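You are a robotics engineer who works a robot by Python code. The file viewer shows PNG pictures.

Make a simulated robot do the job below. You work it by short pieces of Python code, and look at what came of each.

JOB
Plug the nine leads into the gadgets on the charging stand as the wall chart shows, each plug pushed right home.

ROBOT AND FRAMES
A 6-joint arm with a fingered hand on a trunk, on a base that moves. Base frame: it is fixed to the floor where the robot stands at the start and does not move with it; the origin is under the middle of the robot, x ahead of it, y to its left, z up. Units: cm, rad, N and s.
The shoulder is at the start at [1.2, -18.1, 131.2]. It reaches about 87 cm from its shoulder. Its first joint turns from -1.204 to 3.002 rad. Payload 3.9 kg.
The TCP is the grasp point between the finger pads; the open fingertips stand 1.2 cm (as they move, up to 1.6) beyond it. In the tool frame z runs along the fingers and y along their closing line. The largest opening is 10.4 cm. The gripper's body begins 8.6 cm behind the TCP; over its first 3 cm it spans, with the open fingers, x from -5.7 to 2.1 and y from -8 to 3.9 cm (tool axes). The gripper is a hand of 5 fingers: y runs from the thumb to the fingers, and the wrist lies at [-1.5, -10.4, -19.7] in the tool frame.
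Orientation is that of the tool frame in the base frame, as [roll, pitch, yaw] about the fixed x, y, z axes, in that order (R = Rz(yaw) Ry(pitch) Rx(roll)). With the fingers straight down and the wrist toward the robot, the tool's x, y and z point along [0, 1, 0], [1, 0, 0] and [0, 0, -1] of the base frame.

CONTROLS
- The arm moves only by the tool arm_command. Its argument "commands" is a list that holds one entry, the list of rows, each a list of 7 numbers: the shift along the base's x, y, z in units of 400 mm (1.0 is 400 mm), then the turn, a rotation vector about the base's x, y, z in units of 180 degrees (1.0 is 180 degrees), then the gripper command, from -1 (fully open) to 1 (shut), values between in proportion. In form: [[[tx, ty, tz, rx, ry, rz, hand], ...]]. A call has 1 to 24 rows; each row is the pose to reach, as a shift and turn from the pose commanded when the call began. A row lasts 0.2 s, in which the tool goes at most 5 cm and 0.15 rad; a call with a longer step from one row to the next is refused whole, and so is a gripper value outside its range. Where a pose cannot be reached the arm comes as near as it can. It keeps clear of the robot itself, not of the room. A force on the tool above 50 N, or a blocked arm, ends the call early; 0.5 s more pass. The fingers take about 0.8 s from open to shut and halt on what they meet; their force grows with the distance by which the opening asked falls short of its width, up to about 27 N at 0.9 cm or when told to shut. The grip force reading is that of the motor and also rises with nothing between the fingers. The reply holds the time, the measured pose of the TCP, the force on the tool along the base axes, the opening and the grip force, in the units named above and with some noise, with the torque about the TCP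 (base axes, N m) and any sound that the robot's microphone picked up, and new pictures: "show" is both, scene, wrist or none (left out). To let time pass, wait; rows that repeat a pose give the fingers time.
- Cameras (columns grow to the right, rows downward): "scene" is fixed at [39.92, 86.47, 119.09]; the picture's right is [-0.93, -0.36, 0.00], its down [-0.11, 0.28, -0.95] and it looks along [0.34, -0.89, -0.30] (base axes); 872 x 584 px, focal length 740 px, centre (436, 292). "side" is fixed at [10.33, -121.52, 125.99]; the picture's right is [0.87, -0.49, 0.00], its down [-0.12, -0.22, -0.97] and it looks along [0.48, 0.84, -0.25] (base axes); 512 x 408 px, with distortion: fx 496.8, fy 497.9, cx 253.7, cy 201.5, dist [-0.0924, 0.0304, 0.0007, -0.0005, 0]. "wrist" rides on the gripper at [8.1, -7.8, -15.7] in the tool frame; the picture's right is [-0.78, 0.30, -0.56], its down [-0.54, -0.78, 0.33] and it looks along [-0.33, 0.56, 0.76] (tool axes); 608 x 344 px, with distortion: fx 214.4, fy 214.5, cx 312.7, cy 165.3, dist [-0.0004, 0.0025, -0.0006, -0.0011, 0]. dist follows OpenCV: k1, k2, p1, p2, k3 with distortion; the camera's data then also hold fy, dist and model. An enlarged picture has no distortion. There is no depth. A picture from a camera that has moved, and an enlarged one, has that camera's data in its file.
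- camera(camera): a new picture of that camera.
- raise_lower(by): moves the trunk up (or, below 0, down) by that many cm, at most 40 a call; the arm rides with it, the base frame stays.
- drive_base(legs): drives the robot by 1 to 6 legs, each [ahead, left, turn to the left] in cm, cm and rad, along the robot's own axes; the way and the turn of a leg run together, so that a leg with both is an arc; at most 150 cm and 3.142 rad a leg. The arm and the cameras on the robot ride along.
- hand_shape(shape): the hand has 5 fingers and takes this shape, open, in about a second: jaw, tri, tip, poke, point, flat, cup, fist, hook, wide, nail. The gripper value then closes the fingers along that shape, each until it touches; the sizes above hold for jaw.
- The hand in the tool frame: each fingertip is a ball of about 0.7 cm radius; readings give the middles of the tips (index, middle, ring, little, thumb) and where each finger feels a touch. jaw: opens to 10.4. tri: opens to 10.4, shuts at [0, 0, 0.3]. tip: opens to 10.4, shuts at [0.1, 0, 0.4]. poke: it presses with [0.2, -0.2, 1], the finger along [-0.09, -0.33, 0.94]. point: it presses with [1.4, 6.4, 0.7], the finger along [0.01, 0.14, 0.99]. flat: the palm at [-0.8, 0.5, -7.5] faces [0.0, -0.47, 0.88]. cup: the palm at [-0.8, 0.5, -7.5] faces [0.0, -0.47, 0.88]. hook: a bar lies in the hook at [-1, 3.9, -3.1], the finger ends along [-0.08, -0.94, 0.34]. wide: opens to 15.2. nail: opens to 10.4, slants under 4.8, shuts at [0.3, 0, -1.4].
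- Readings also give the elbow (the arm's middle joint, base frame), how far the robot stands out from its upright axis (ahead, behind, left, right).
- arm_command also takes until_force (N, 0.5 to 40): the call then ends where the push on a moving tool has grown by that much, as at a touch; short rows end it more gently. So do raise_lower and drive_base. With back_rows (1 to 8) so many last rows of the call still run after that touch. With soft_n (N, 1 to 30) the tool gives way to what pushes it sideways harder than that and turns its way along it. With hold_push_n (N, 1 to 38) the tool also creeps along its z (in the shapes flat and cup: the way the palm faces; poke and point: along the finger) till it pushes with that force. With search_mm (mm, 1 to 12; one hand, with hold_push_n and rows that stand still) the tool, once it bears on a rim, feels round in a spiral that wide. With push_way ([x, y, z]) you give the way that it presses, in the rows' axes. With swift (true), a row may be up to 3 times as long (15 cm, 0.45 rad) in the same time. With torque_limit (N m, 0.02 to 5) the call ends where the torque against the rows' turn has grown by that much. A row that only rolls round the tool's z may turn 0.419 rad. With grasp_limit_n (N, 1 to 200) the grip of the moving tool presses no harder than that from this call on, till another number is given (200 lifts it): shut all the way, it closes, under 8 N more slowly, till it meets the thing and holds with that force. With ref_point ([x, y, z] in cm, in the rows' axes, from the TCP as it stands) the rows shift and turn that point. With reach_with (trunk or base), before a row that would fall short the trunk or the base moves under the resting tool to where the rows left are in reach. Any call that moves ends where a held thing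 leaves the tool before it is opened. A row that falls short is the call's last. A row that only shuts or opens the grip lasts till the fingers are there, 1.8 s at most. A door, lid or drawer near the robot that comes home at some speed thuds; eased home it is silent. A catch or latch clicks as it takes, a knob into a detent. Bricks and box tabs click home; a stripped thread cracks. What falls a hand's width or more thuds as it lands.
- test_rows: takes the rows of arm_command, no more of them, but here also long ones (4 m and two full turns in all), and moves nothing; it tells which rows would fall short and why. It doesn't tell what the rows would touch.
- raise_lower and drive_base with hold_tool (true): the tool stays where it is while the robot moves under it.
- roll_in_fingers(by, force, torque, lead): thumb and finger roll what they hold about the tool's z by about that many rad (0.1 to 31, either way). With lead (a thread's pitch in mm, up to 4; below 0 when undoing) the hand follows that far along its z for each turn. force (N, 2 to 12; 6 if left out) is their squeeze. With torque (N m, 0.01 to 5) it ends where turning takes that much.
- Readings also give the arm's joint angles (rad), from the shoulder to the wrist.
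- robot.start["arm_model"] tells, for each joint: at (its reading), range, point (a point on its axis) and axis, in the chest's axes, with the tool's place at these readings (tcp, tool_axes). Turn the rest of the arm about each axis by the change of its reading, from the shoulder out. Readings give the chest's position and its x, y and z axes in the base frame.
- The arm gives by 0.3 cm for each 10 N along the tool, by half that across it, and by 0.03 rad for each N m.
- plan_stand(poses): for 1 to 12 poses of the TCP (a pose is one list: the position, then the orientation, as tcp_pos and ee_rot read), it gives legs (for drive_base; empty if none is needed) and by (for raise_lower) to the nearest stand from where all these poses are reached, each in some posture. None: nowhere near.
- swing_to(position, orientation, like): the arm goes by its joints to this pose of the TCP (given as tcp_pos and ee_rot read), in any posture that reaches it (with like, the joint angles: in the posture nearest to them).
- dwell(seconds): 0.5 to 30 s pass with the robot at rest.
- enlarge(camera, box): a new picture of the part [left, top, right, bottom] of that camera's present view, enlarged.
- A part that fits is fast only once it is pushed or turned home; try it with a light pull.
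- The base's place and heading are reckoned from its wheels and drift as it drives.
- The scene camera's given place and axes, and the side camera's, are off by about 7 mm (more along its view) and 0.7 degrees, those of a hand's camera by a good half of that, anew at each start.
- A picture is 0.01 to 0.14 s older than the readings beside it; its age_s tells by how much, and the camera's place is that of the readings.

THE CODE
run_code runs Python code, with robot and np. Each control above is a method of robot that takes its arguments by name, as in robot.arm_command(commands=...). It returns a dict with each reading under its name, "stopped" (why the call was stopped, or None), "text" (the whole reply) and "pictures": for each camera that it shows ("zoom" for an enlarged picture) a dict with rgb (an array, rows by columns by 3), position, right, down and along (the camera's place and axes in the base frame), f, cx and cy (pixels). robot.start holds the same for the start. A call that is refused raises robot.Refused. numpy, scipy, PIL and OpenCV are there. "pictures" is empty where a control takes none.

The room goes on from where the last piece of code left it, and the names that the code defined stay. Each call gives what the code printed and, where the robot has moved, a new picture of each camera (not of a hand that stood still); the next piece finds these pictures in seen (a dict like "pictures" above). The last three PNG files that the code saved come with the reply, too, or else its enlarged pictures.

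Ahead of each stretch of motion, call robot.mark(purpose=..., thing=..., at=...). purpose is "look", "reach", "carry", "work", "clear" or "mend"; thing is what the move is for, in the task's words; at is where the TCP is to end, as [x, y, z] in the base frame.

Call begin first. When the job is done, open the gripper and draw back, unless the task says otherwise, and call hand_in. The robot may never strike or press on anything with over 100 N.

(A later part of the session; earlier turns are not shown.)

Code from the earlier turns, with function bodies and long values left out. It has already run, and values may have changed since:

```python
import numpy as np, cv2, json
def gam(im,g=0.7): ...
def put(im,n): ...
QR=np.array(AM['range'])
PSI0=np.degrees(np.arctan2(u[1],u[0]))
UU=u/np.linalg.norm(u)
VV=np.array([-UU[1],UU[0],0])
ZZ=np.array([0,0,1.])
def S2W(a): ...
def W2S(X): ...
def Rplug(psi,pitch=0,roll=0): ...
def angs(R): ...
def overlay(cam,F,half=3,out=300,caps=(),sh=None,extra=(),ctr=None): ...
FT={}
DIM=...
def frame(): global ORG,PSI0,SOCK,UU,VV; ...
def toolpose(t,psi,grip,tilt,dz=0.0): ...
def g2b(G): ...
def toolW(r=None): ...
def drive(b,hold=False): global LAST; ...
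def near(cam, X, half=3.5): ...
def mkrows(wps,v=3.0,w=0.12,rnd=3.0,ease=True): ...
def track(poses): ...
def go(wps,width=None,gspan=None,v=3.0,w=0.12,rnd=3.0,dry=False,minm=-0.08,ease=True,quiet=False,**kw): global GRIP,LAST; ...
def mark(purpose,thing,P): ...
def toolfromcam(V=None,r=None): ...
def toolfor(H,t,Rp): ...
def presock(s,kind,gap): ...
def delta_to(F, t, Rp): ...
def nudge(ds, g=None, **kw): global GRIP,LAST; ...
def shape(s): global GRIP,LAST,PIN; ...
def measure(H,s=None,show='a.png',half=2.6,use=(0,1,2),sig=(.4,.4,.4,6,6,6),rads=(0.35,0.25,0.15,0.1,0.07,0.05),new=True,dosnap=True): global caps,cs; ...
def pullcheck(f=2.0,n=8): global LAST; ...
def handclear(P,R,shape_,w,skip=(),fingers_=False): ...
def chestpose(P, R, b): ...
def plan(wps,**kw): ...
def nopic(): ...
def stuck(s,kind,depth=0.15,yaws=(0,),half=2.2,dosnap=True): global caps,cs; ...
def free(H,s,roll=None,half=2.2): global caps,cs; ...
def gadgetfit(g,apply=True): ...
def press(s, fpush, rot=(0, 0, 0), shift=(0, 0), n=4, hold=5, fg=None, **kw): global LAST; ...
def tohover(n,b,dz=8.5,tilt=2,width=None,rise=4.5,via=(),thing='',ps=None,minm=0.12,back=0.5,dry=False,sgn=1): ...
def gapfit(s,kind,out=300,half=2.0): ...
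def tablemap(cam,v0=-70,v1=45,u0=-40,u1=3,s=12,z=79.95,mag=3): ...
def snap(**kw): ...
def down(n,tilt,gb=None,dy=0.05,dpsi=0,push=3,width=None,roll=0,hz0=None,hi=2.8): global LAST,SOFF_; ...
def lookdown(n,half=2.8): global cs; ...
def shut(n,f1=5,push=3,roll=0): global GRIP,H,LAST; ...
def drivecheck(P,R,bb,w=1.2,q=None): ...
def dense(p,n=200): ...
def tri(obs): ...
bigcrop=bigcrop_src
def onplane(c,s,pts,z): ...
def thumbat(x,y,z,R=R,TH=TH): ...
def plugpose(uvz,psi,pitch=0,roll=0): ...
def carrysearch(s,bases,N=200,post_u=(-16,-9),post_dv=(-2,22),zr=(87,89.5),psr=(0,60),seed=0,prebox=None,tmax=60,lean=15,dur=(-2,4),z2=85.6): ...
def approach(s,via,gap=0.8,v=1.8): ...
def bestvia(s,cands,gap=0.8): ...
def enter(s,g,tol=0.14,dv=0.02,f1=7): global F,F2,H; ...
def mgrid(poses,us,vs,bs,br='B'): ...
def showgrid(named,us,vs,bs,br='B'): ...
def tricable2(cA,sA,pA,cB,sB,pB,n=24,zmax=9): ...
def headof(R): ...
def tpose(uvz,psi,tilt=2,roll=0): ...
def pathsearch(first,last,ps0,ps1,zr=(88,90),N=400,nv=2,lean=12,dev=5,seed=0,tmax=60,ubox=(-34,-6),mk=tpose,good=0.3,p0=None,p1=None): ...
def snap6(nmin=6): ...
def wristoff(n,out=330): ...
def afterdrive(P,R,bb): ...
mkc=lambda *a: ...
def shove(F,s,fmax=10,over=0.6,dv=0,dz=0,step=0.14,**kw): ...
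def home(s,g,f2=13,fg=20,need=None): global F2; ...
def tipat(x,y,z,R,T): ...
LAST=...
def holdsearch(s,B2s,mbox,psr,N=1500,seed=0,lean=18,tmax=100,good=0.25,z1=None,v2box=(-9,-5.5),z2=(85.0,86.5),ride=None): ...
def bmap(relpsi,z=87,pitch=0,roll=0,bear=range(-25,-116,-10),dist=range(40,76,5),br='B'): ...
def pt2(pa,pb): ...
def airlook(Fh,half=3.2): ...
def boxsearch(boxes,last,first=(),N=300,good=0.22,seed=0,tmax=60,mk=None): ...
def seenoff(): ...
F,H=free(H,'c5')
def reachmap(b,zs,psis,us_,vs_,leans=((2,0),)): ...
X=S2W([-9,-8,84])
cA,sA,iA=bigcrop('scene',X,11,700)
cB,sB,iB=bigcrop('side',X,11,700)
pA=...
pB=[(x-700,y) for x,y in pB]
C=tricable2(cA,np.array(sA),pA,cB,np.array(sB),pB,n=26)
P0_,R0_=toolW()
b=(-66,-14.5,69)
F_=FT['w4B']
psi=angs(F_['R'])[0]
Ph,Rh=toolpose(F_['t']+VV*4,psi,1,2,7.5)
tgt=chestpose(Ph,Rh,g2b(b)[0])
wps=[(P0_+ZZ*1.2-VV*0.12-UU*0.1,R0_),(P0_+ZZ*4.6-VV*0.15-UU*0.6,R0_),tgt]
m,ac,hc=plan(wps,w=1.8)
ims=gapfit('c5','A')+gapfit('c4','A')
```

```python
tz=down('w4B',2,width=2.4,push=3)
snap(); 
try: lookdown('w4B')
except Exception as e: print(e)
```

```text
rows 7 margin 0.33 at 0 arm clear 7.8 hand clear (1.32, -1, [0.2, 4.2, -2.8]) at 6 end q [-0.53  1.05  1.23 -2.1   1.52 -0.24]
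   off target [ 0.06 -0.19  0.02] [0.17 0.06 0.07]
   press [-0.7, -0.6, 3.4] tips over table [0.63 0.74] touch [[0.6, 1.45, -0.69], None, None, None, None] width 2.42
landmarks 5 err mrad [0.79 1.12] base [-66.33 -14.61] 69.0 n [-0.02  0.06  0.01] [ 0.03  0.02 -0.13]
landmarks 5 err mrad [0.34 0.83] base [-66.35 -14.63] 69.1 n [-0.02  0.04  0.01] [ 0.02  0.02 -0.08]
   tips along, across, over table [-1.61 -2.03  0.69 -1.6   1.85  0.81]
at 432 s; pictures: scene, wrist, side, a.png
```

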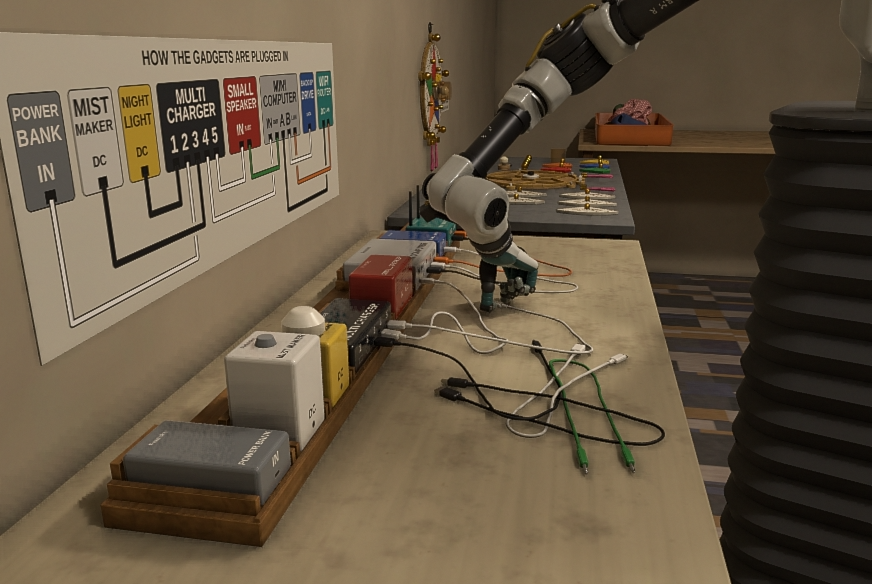

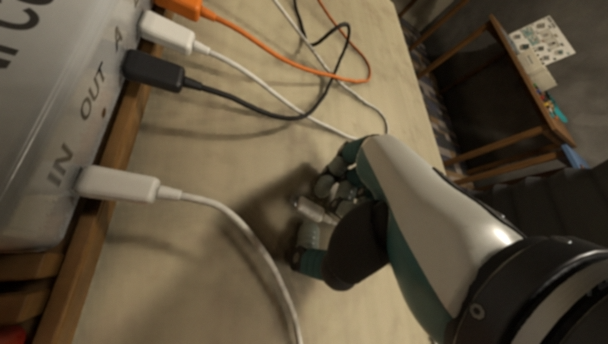

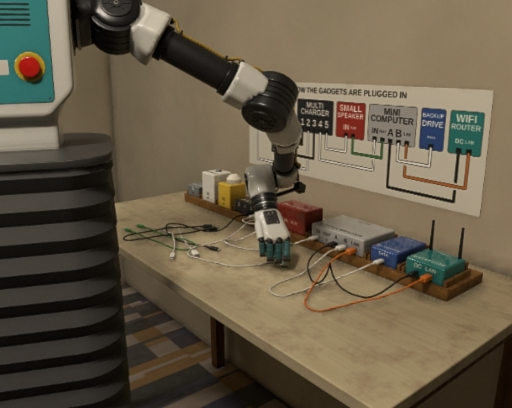

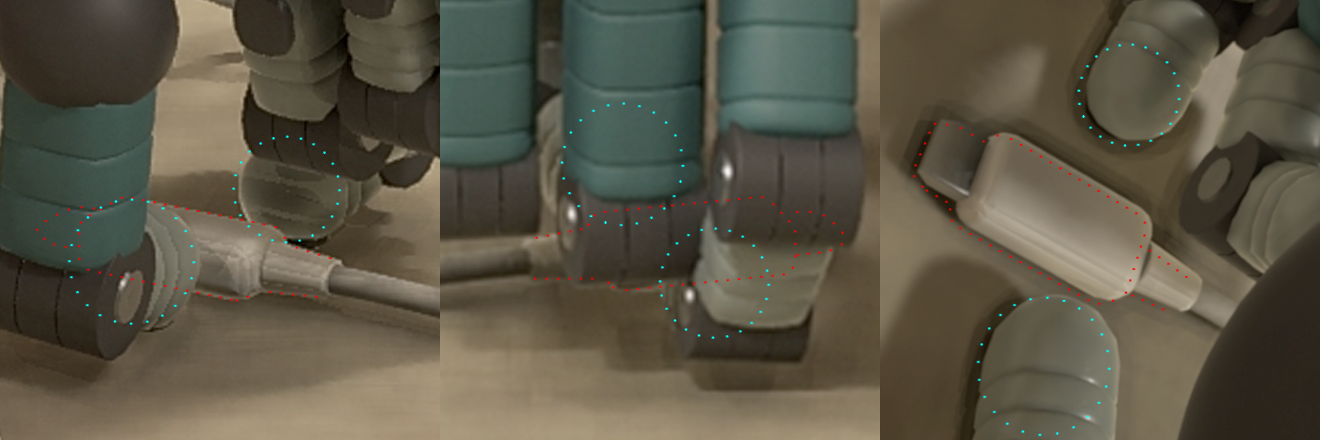

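```python
shut('w4B',5,3)
print(LAST['finger_force'])
P,R=toolW(); mark('carry','white lead\'s small plug to the speaker\'s IN',toolfor(H,presock('spIN','C',0.8),Rplug(PSI0))[0])
nudge([ZZ*0.5,ZZ*1.2,ZZ*2.0,ZZ*2.8],grasp_limit_n=11)
F,H=measure(H)
print(LAST['finger_force'],LAST['fingertips'][0],LAST['fingertips'][4])
```

```text
shut: width 0.96 tips [ 0.22  0.94 -1.36] [ 0.32 -1.32 -1.45] over table [0.54 0.63] touch [[0.3, 0.79, -1.02], None, None, None, [0.19, -0.78, -1.44]] in hand [ 1.75 -0.15 -1.16]
4.6
tcp [-13.32 -27.88  81.51] force u,v,z [-0.38  0.15 -0.2 ] width 0.72 grip 11.2 None ['touch: [[0.09, 0.49, -1.07], -, -, -, [0.13, -0.77, -1.2]]']
few landmarks ['t_pc1']
plug [-11.45 -28.5   82.69] yaw,pitch,roll [-22.54  -0.51   2.79] q [0.7, 0.42, 0.97] | in hand [ 1.83 -0.13 -1.06] moved [0.08 0.02 0.1 ] [3.74 0.16 1.22]
11.2 [0.38, 1.01, -1.36] [0.32, -1.32, -1.45]
at 435 s; pictures: scene, wrist, side, a.png
```

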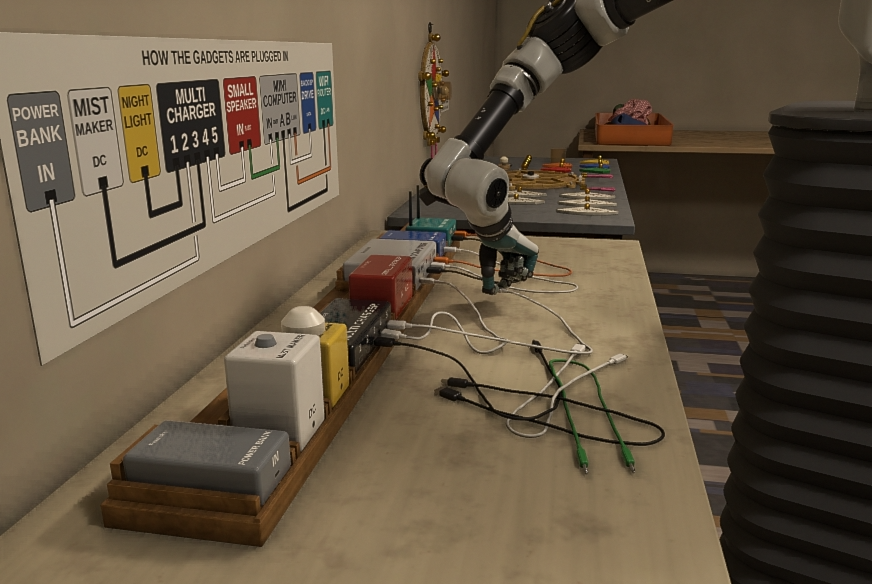

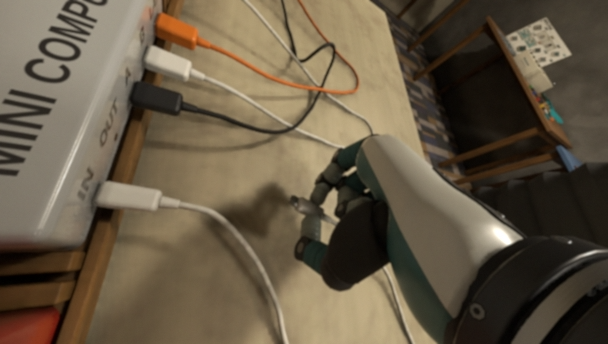

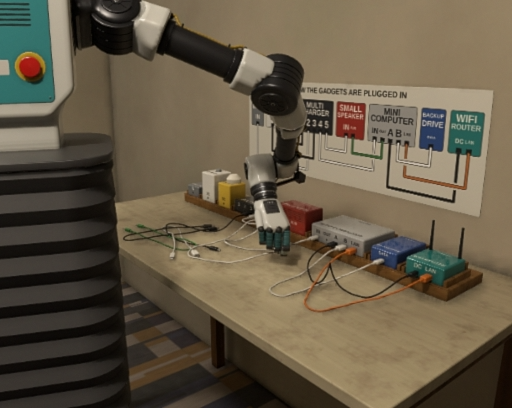

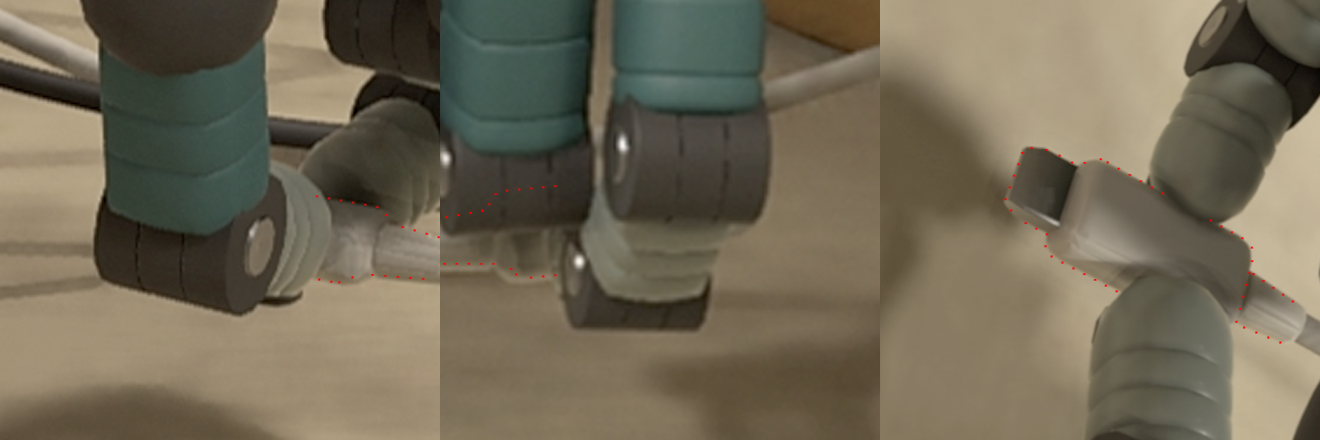

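```python
X=S2W([-14,-42,84]); cA,sA,iA=bigcrop('scene',X,14,700); cB,sB,iB=bigcrop('side',X,14,700)
put(np.hstack([iA,iB]),'a.png')
```

```text
at 435 s; pictures: a.png
```

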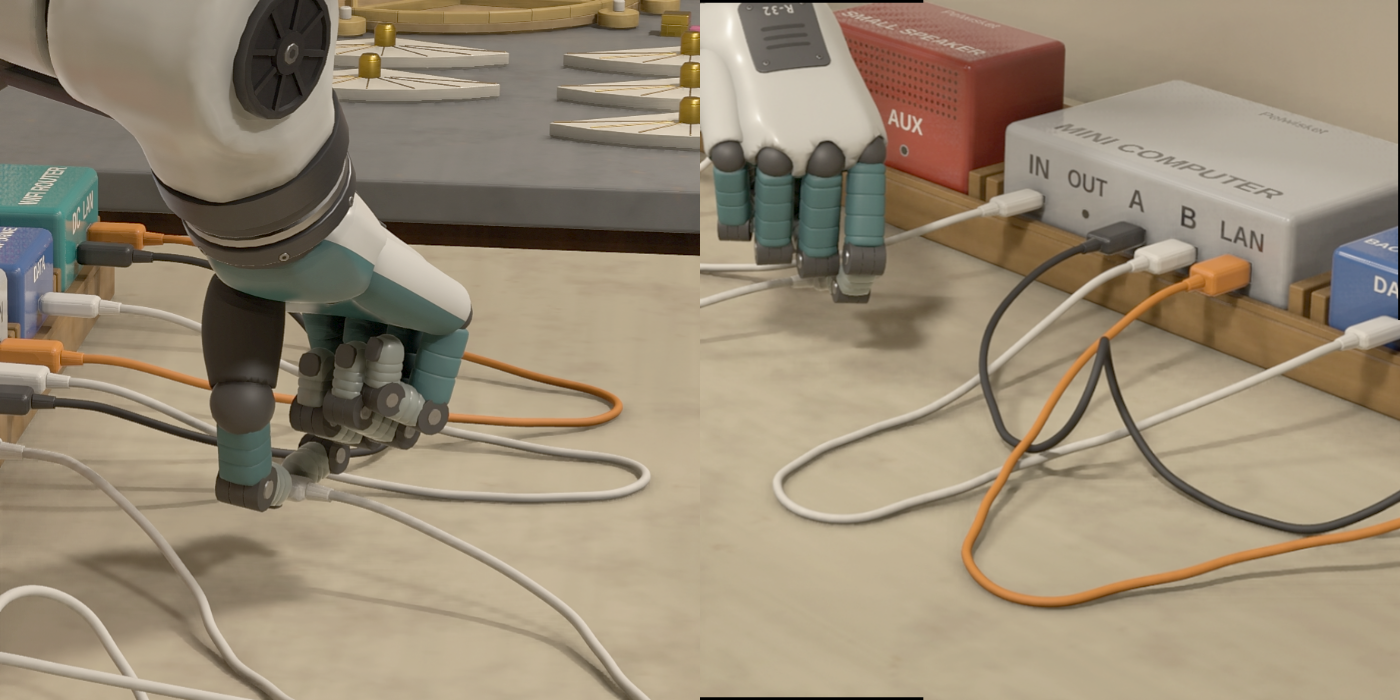

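```python
res=[]
for u in(-9,-11,-13):
  for ps in(-35,-25,-15):
    for pt in(-12,-6,0,6,12):
      for ro in(-15,-8,0,8,15):
        w=[plugpose((-11.8,-29.5,86),-24,pt*0.4,ro*0.4),plugpose((u,-36,89),ps,pt,ro)]
        ms,qs=track(mkrows(w,3.5,0.2,2.5,False)); res.append((min(ms.min(),0.25)-0.004*(abs(pt)+abs(ro))-0.003*abs(ps+25),round(ms.min(),2),u,ps,pt,ro))
res.sort(reverse=True); print(res[:8])
_,_,u,ps,pt,ro=res[0]
w=[plugpose((-11.8,-29.5,86),-24,pt*0.4,ro*0.4),plugpose((u,-36,89),ps,pt,ro)]
m,ac,hc=plan(w,w=0.8); nopic()
```

```text
[(0.19, np.float64(0.33), -11, -25, 0, -15), (0.19, np.float64(0.29), -9, -25, 0, -15), (0.19, np.float64(0.27), -13, -25, 0, -15), (np.float64(0.17412316276238762), np.float64(0.24), -9, -35, 0, -8), (0.16599999999999998, np.float64(0.33), -11, -25, -6, -15), (0.16599999999999998, np.float64(0.32), -11, -25, 6, -15), (0.16599999999999998, np.float64(0.3), -13, -25, 6, -15), (0.16599999999999998, np.float64(0.29), -9, -25, 6, -15)]
   rows 8 margin 0.33 at 3 arm clear 10.0 hand clear (4.62, -1, [0.2, 3.4, -2.8]) at 0 end q [-0.79  1.32  1.25 -1.83  1.66 -0.22]
at 435 s; pictures: z.png
```

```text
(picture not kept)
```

```python
go(w,v=1.6,w=0.1,quiet=True); assert not LAST['stopped']
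F,H=measure(H,show='b.png'); print(LAST['finger_force'])
put(np.vstack([tablemap('scene',-45,25,-38,3,12),tablemap('side',-45,25,-38,3,12)]),'a.png')
```

```text
off target [ 0.03 -0.12  0.17] [-0.22  0.06  0.07]
landmarks 6 err mrad [0.1  0.14] base [-66.34 -14.57] 69.1 n [ 0.02  0.05 -0.04] [-0.07  0.03  0.01]
plug [-10.99 -36.14  89.16] yaw,pitch,roll [-23.52   1.35 -10.43] q [0.65, 0.78, 0.94] | in hand [ 1.83 -0.12 -1.12] moved [ 0.    0.   -0.06] [ 4.69 -1.81  1.01]
10.9
at 437 s; pictures: scene, wrist, side, b.png, a.png
```

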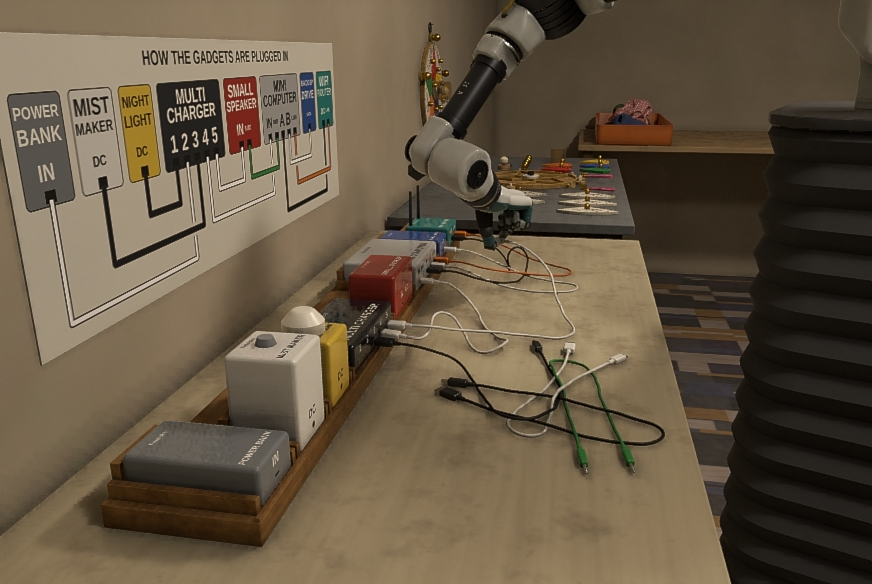

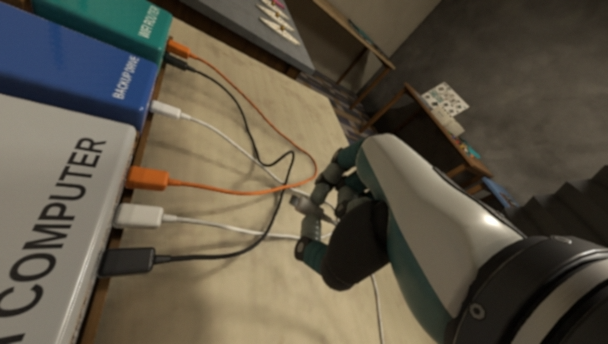

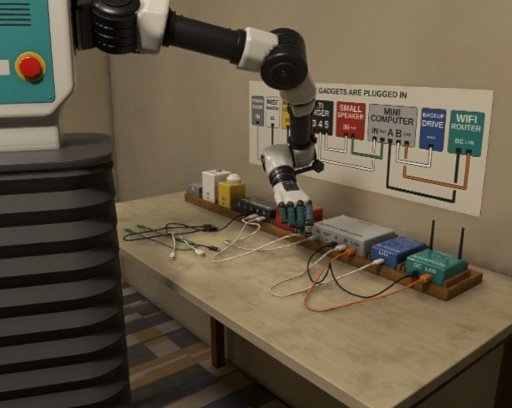

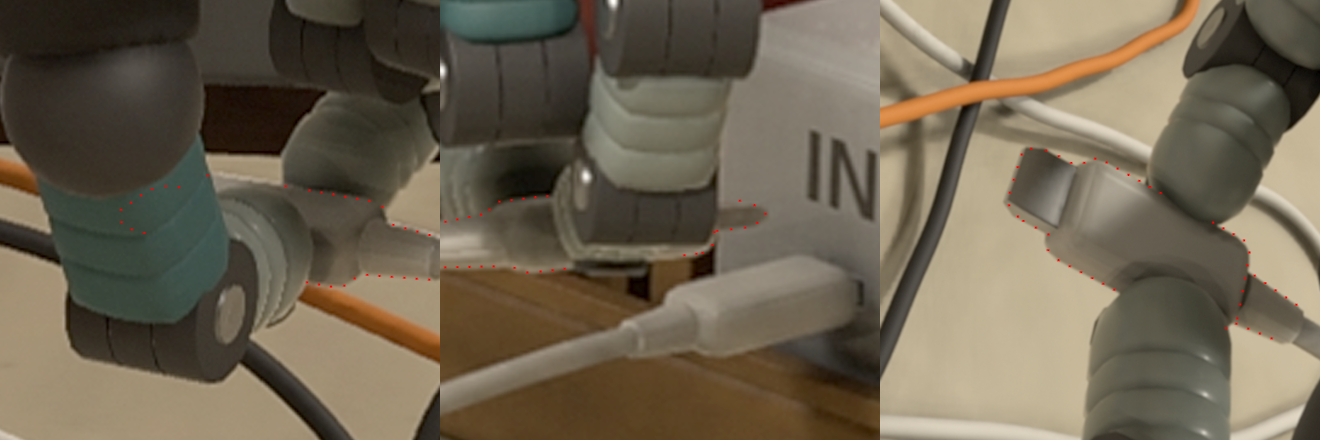

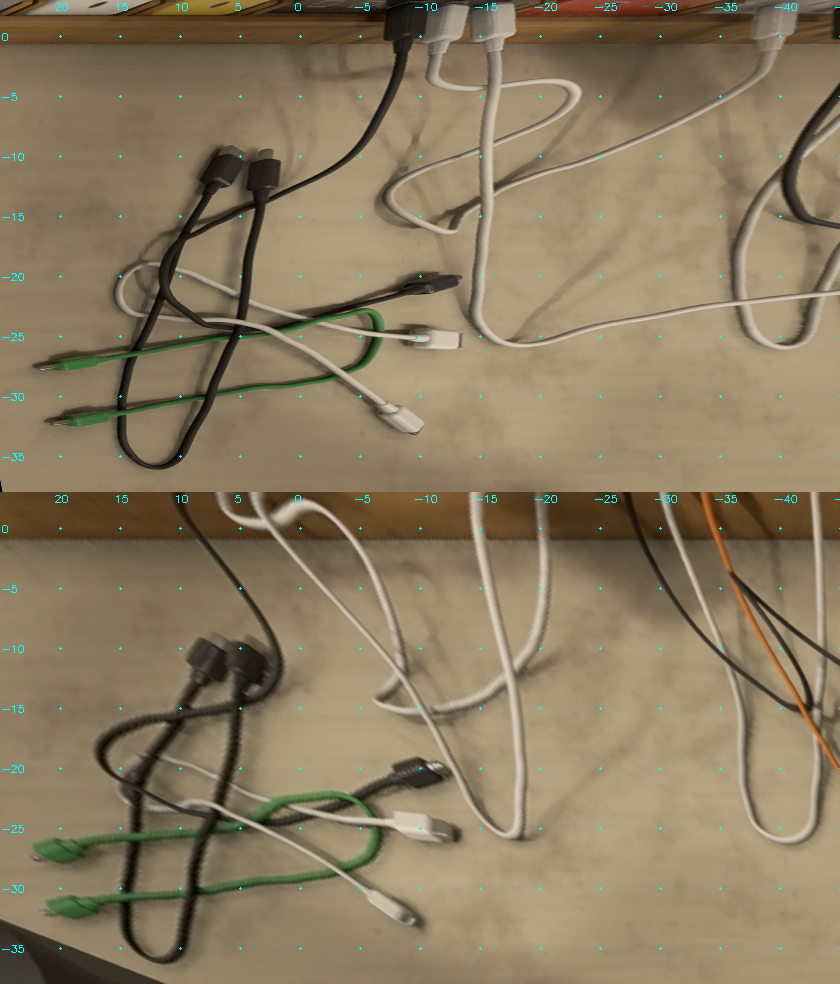

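```python
ROLL=0
gadgetfit('spk')
snap()
via=bestvia('spIN',[[((-6,-27.5,88),-14,0,-6),((-3.6,-18.5,85.2),-3)],[((-6,-27.5,88),-14,0,0),((-3.6,-18.5,85.2),-3)],[((-6.5,-27,87.5),-20,0,-8),((-3.6,-18.5,85.2),-6)]])
approach('spIN',via,gap=0.8,v=1.8)
F,H=free(H,'spIN'); print(LAST['finger_force'])
```

```text
spk shift [0.03 0.02] deg 0.14 seen [8, 1] res 1.2
landmarks 6 err mrad [0.08 0.12] base [-66.34 -14.54] 69.0 n [ 0.01  0.04 -0.03] [-0.06  0.02  0.  ]
0.03 [((-6, -27.5, 88), -14, 0, -6), ((-3.6, -18.5, 85.2), -3)]
0.03 [((-6, -27.5, 88), -14, 0, 0), ((-3.6, -18.5, 85.2), -3)]
0.03 [((-6.5, -27, 87.5), -20, 0, -8), ((-3.6, -18.5, 85.2), -6)]
   rows 14 margin 0.03 at 13 arm clear 10.3 hand clear (1.26, 6, [0.6, -3.5, -7.7]) at 13 end q [ 0.15  0.85  0.95 -2.83  1.85 -0.81]
   off target [ 0.04  0.22 -0.14] [-0.05  0.25 -0.08]
landmarks 10 err mrad [0.2  0.41] base [-66.33 -14.5 ] 69.0 n [ 0.02 -0.01 -0.06] [-0.02  0.09  0.07]
TIP u,v,z [-0.62  0.15  0.06] yaw,pitch,roll [-3.05 -0.03 -2.5 ] q [0.78, 0.97, 0.77] | in hand [ 1.9  -0.09 -1.14] [-0.92 -0.65  4.78]
10.7
at 440 s; pictures: scene, wrist, side, a.png
```

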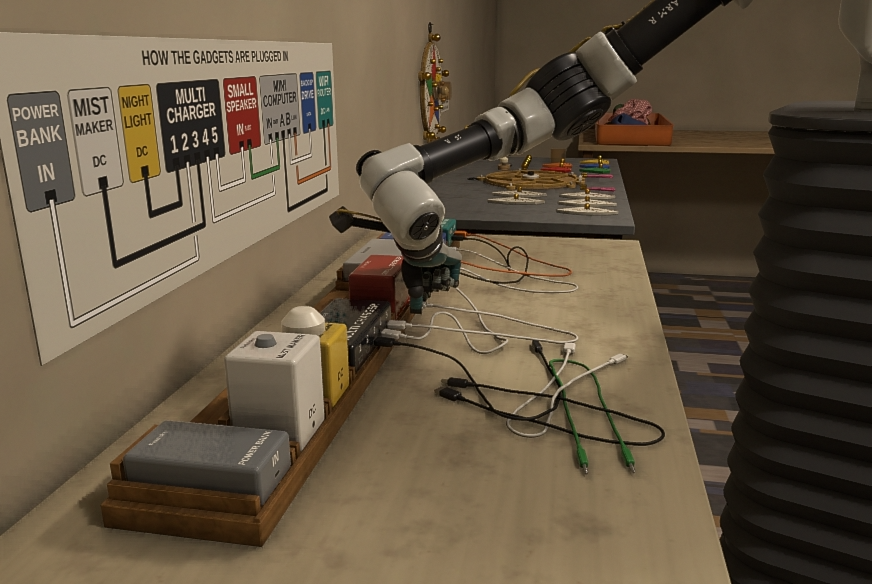

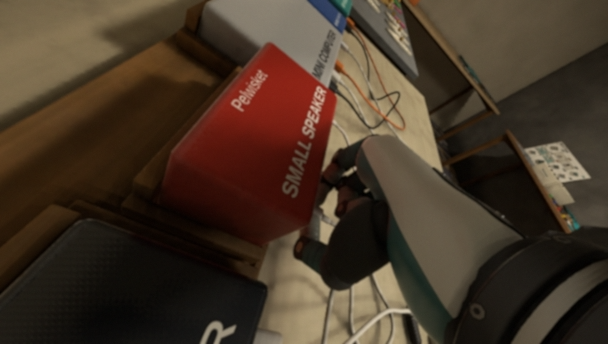

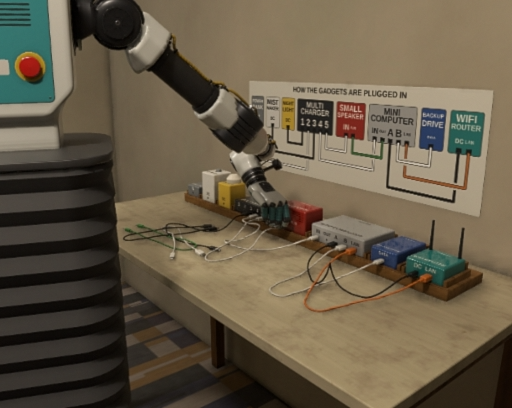

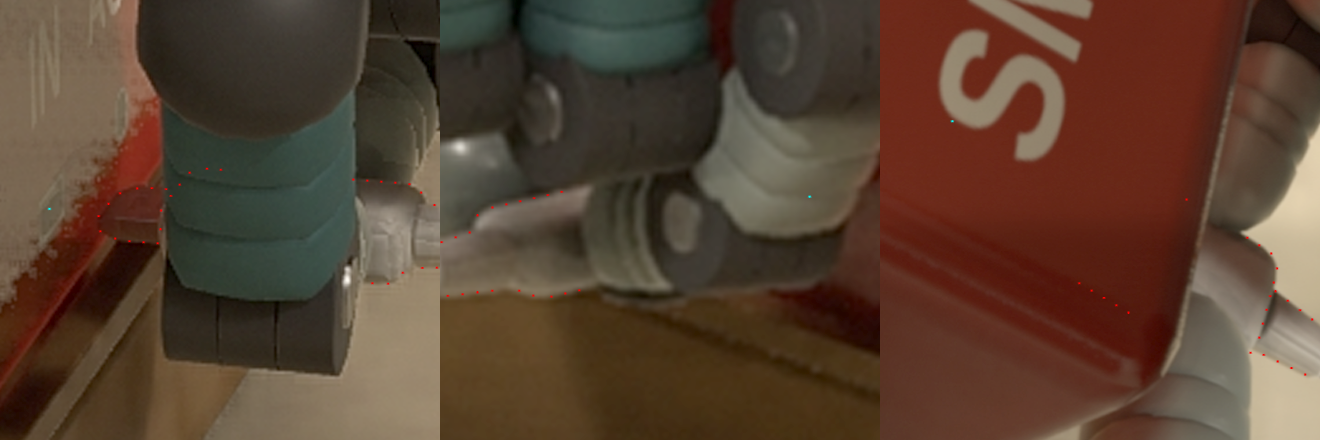

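```python
print(QR)
for nm in ['BOX','BOXES','OBST']:
    if nm in globals(): print(nm,globals()[nm])
so=seenoff()
for ro in(0,-2.5,-5):
  for ps in(0,-3):
    ws=[toolfor(H,SOCK['spIN']+UU*x,Rplug(PSI0+ps,0,ro)) for x in(-1,-0.5,0,0.4)]
    ms,qs=track([(P-so,R) for P,R in ws]); print(ro,ps,ms.round(2),handclear(*ws[2],'nail',0.8))
print(LAST['joint angles']); nopic()
```

```text
[[-1.15  2.97]
 [-0.4   2.57]
 [ 0.    0.  ]
 [ 0.03  2.51]
 [-2.86  2.86]
 [-2.01  2.01]
 [-3.    3.  ]]
BOX [(0, 12.4, 29.6, 36.4, 86.1), (0, 7.4, 20.1, 26.9, 92.1), (3, 6, 22, 25, 93.6), (0, 7, 10.9, 17.7, 90.1), (1, 6.2, 11.7, 16.9, 93.2), (0, 8.3, -8.4, 8.4, 86.3), (0, 7, -23, -11, 89.1), (0, 12, -42.7, -25.4, 86.7), (0, 11.5, -52.2, -45.3, 86.1), (0, 8.7, -64.2, -54.6, 86.3), (7.4, 8.6, -56.4, -55.2, 93.4), (7.4, 8.6, -63.6, -62.4, 93.4), (-0.5, 15, -66, 39, 82.5), (23.8, 40, -200, 200, 300)]
0 0 [0.09 0.08 0.07 0.06] (0.11, 6, [0.5, -3.5, -6.3])
0 -3 [0.09 0.08 0.06 0.05] (-0.09, 6, [0.5, -3.5, -6.3])
-2.5 0 [ 0.02  0.01 -0.   -0.02] (0.08, 6, [0.6, -3.5, -7.7])
-2.5 -3 [ 0.02  0.01 -0.01 -0.02] (-0.12, 6, [0.6, -3.5, -7.7])
-5 0 [-0.05 -0.06 -0.08 -0.09] (0.02, 6, [0.6, -3.5, -7.7])
-5 -3 [-0.05 -0.06 -0.08 -0.09] (-0.2, 6, [0.6, -3.5, -7.7])
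[0.14, 0.853, 0.0, 0.97, -2.817, 1.864, -0.796]
at 440 s; pictures: z.png
```

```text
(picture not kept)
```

```python
for pt in(-2,0,2):
    w_=toolfor(H,SOCK['spIN'],Rplug(PSI0,pt,0)); print(pt,handclear(*w_,'nail',0.8),track([(w_[0]-so,w_[1])])[0])
PITCH=0
def align(F,s,gap=0.25,k=1.0,roll=None,**kw):
    a=angs(F['R']); Rt=Rplug(PSI0+(a[0]-PSI0)*(1-k),PITCH+(a[1]-PITCH)*(1-k),(0 if F['kind'] in 'ACL' else a[2]) if roll is None else roll); nl=DIM[F['kind']][3]
    P1,R1=delta_to(F,SOCK[s]-UU*gap-Rt[:,0]*nl,Rt)
    go([(P1,R1)],v=0.3,w=0.05,ease=False,quiet=True,**kw)
nopic()
```

```text
-2 (-0.06, 6, [0.5, -3.5, -6.3]) [0.07]
0 (0.11, 6, [0.5, -3.5, -6.3]) [0.07]
2 (0.28, 6, [0.5, -3.5, -6.3]) [0.06]
at 440 s; pictures: z.png
```

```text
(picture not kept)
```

```python
PITCH=1.5
mark('work','white lead\'s small plug into the speaker\'s IN',toolfor(H,SOCK['spIN'],Rplug(PSI0))[0])
align(F,'spIN',0.25,k=0.8); F,H=free(H,'spIN')
print('tool',angs(toolfromcam()[1]@np.diag([1,-1,-1.]))-[PSI0,0,0])
```

```text
off target [-0.06 -0.15  0.06] [0.05 0.02 0.11]
landmarks 10 err mrad [0.17 0.34] base [-66.33 -14.47] 69.1 n [ 0.04  0.03 -0.06] [-0.11  0.06  0.04]
TIP u,v,z [-0.28 -0.07 -0.02] yaw,pitch,roll [-1.06  1.37 -0.44] q [0.88, 0.88, 0.9] | in hand [ 1.9  -0.06 -1.14] [-1.55 -0.56  4.24]
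tool [ 0.53  1.8  -4.73]
at 441 s; pictures: scene, wrist, side, a.png
```

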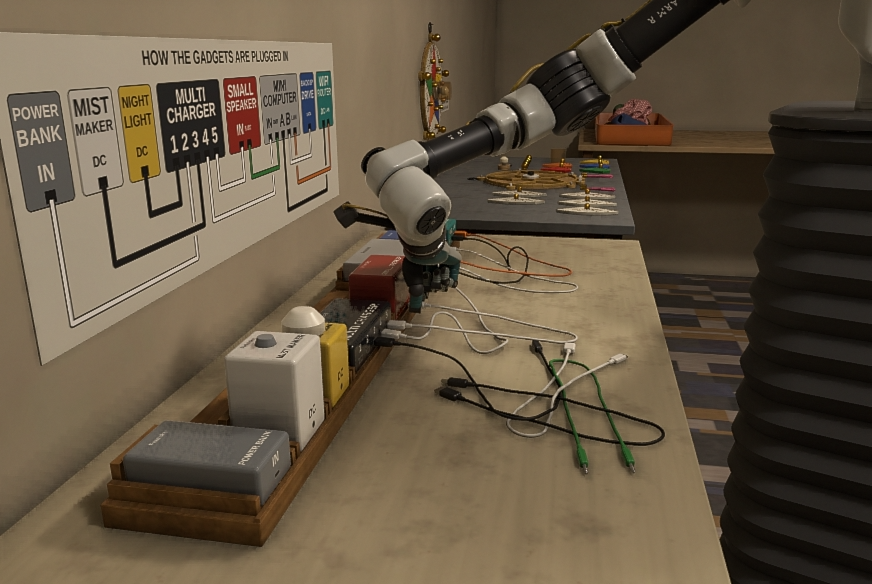

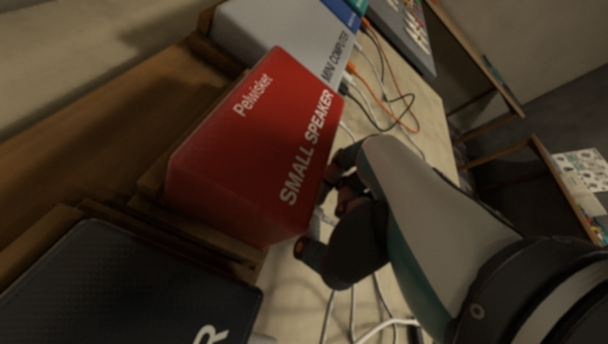

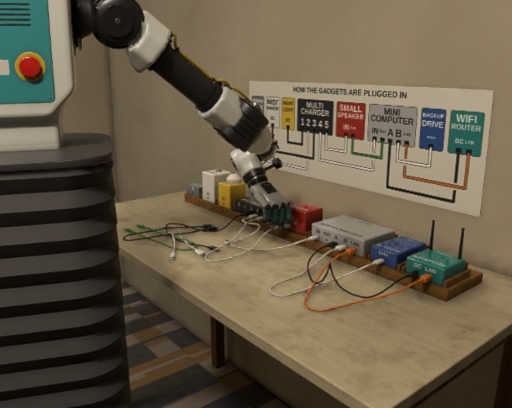

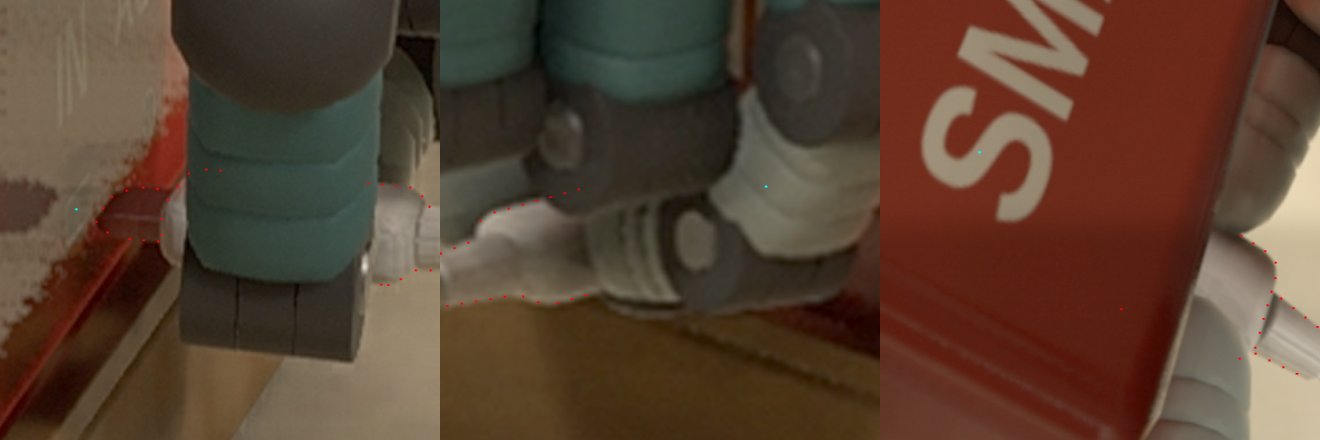

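```python
r=shove(F,'spIN',fmax=7,over=0.25,dv=0.0); print('snap',r)
gadgetfit('spk'); F2=stuck('spIN','C',yaws=(-4,0,4),depth=DIM['C'][3]-(0.1 if r else 0.4))
```

```text
tcp [ -2.17 -15.58  82.42] force u,v,z [-2.41  0.12  0.  ] width 0.68 grip 11.1 stopped in row 9: the force on the tool changed by as much as was asked; the commanded pose now lies on the row's line, as far along as the tool got ['touch: [[0.22, 0.51, -1.31], -, -, -, [0.26, -0.82, -1.35]]']
tool from home u,v,z [-0.28  0.03 -0.03]
snap False
spk shift [0.1  0.03] deg -0.01 seen [2, 2] res 0.7
landmarks 11 err mrad [0.23 0.32] base [-66.32 -14.44] 69.0 n [ 0.02 -0.13 -0.02] [-0.04  0.09  0.06]
shoulder [-0.45 -0.08 -0.04] yaw,pitch,roll [-2.94  0.39  2.86] [0.81, 0.91, 0.81] tip [ 0.24 -0.12 -0.03] in hand [ 1.77  0.06 -1.13] tips [0.39, 0.91, -1.3] [0.28, -1.34, -1.46]
at 444 s; pictures: scene, wrist, side, a.png
```

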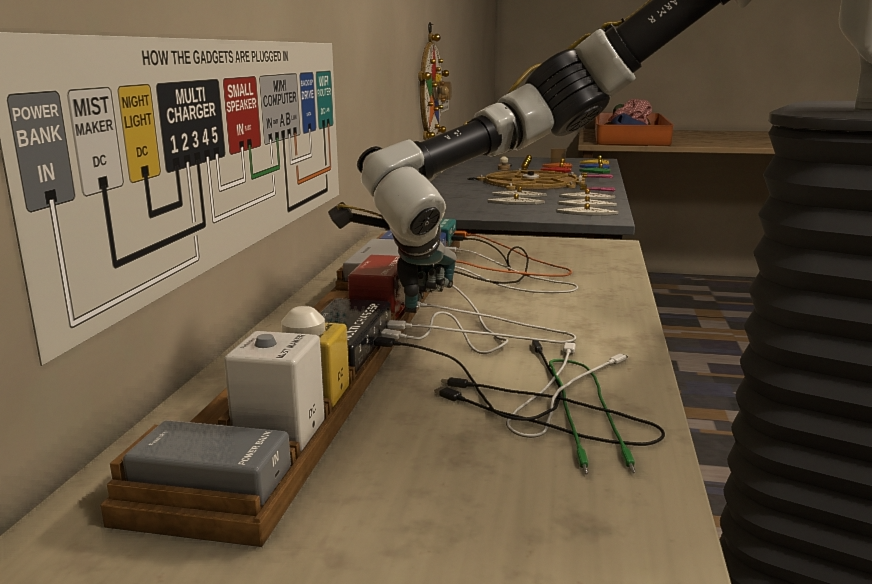

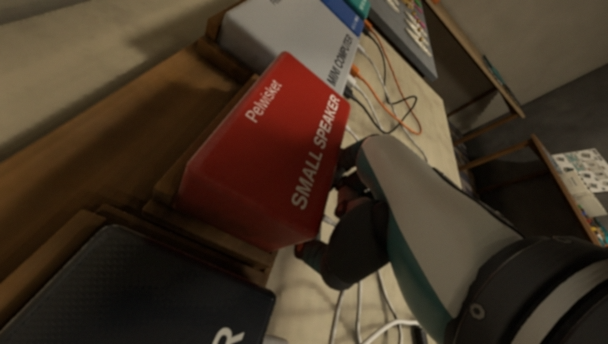

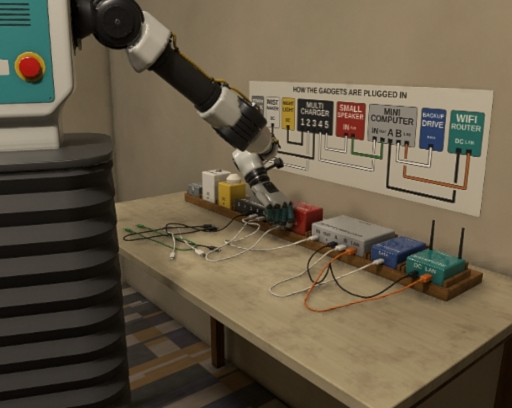

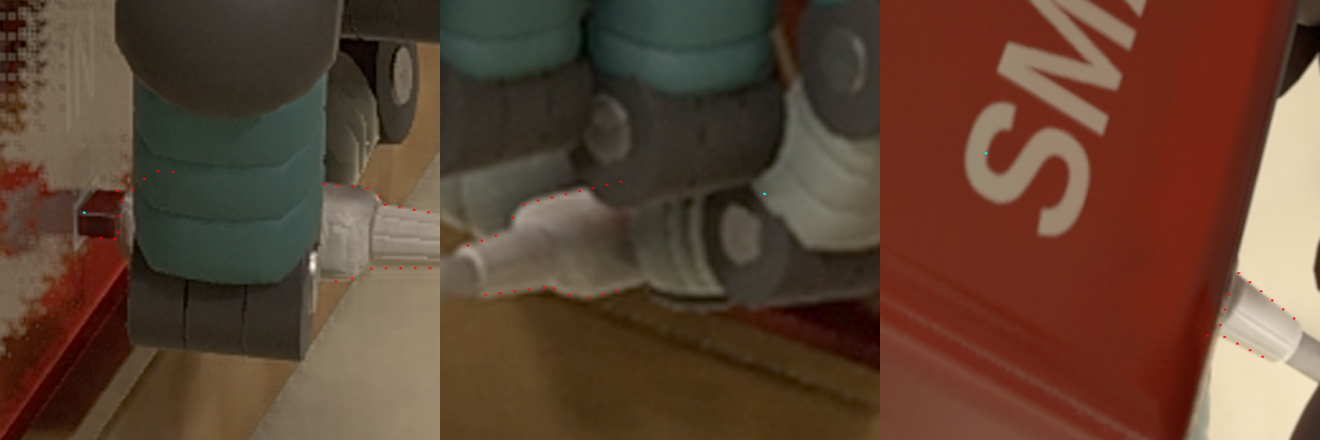

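```python
r=press('spIN',13,rot=(2.0,0.8,0),fg=14,n=3,hold=6); print('snap',r)
if r: pullcheck(2.0,9)
gadgetfit('spk'); F2=stuck('spIN','C',yaws=(-3,0,3),depth=DIM['C'][3]-0.08)
```

```text
tcp [ -2.01 -15.92  82.36] force u,v,z [-13.19  -5.11  -0.5 ] width 0.55 grip 13.6 None ['touch: [[0.9, 0.35, -1.18], -, -, -, [0.37, -0.7, -1.4]]']
snap False
spk shift [0.1 0.1] deg -0.0 seen [3, 2] res 3.1
landmarks 11 err mrad [0.21 0.38] base [-66.31 -14.43] 69.0 n [-0.05 -0.06 -0.01] [-0.02  0.06  0.08]
shoulder [-0.12 -0.32  0.15] yaw,pitch,roll [3.96 6.87 6.29] [0.43, 0.68, 0.44] tip [ 0.57 -0.27  0.24] in hand [ 1.96 -0.1  -1.35] tips [0.96, 0.97, -1.29] [0.17, -1.28, -1.63]
at 446 s; pictures: scene, wrist, side, a.png
```

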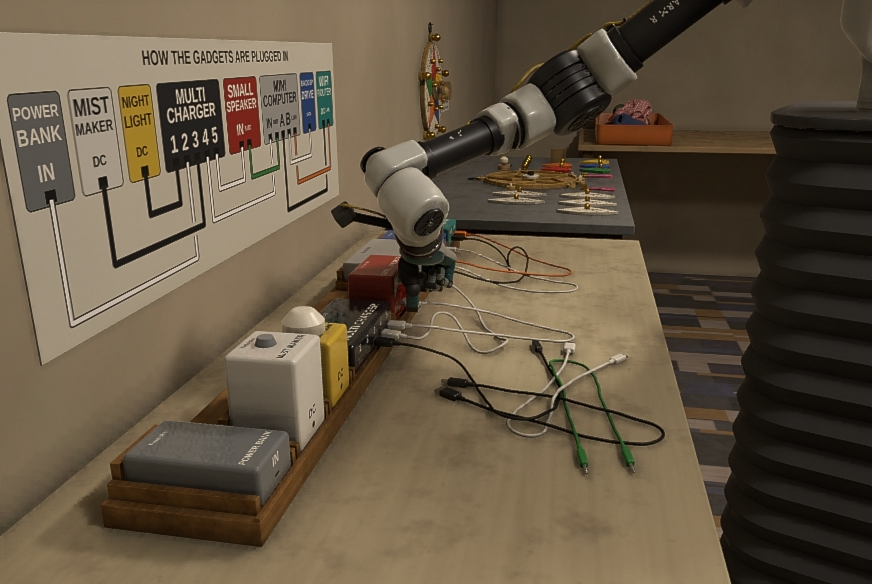

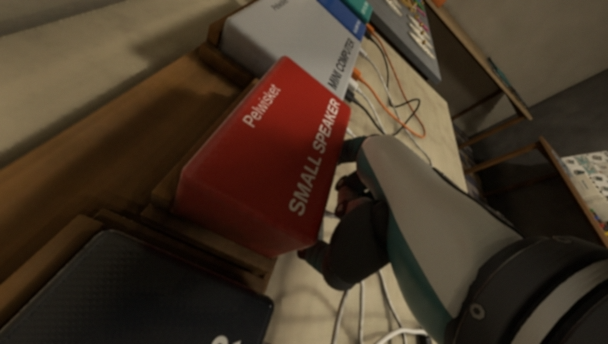

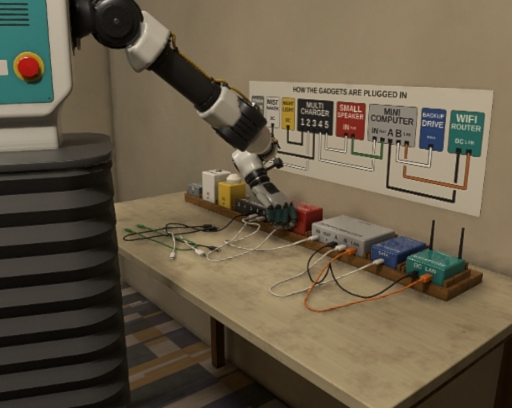

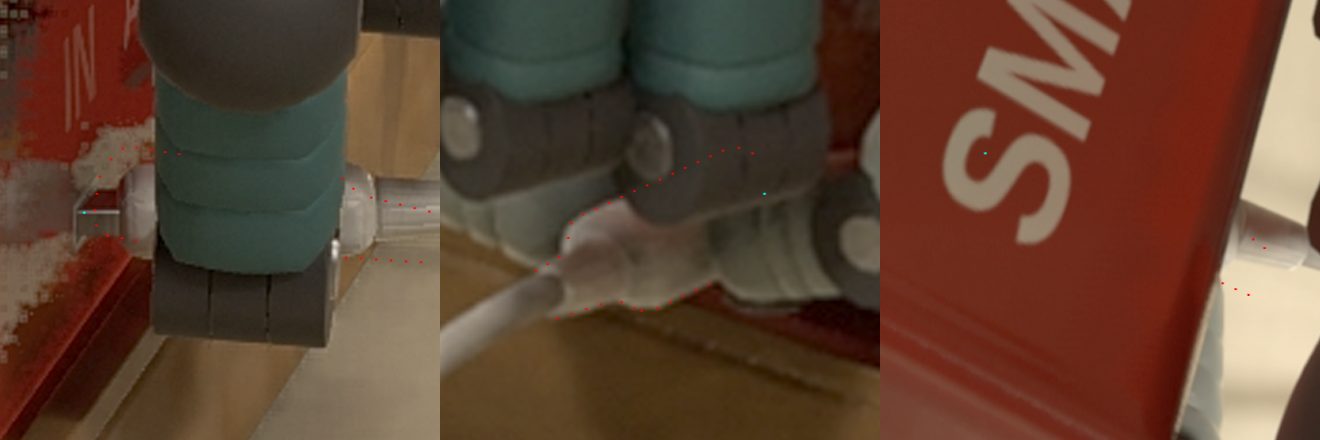

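```python
F2=stuck('spIN','C',yaws=(8,14,20),depth=0.22,dosnap=False)
X=SOCK['spIN']-UU*0.3; c=near('scene',X,1.5); put(np.hstack([overlay(c,F2,1.0,700,ctr=X,extra=[SOCK['spIN'][None]]),cv2.resize(gam(near('scene',X,1.0)['rgb'],0.6),(700,700))]),'b.png')
print(LAST['text'])
```

```text
shoulder [-0.39 -0.12 -0.01] yaw,pitch,roll [14.07  0.63  3.98] [0.81, 0.75, 1.0] tip [ 0.28  0.04 -0.01] in hand [ 1.69 -0.31 -1.22] tips [0.96, 0.97, -1.29] [0.17, -1.28, -1.63]
clock: 445.9
tcp_pos: [80.53, -13.08, 82.77]
ee_rot: [3.054, -0.054, 0.156]
ft_force: [-12.4, -6.8, -0.5]
mean force: [-12.35, -4.94, -1.04]
moment: [0.1, -0.45, -0.5]
gripper_width: 0.55
finger_force: 13.6
shape: nail
fingertips: [[0.96, 0.97, -1.29], [-0.8, -0.17, -5.94], [-2.46, -0.47, -6.55], [-3.75, -0.56, -6.98], [0.17, -1.28, -1.63]]
touch: [[0.9, 0.35, -1.18], -, -, -, [0.37, -0.7, -1.4]]
joint angles: [0.093, 0.88, 0.0, 0.998, -2.791, 1.777, -0.803]
elbow: [60.37, -24.65, 114.48]
joints allow a turn about the tool's z of: [0.698, -2.269]
trunk travel left (down, up): [-45.6, 0.1]
robot x, y, heading: [16.6, -20.13, 1.336]
stands out: [37.7, 31.2, 28.4, 64.5]
chest position: [16.3, -23.37, 135.19]
chest axes: [[0.2361, 0.9717, 0.0014], [-0.9717, 0.2361, 0.0024], [0.002, -0.0019, 1.0]]
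at 446 s; pictures: a.png, b.png
```

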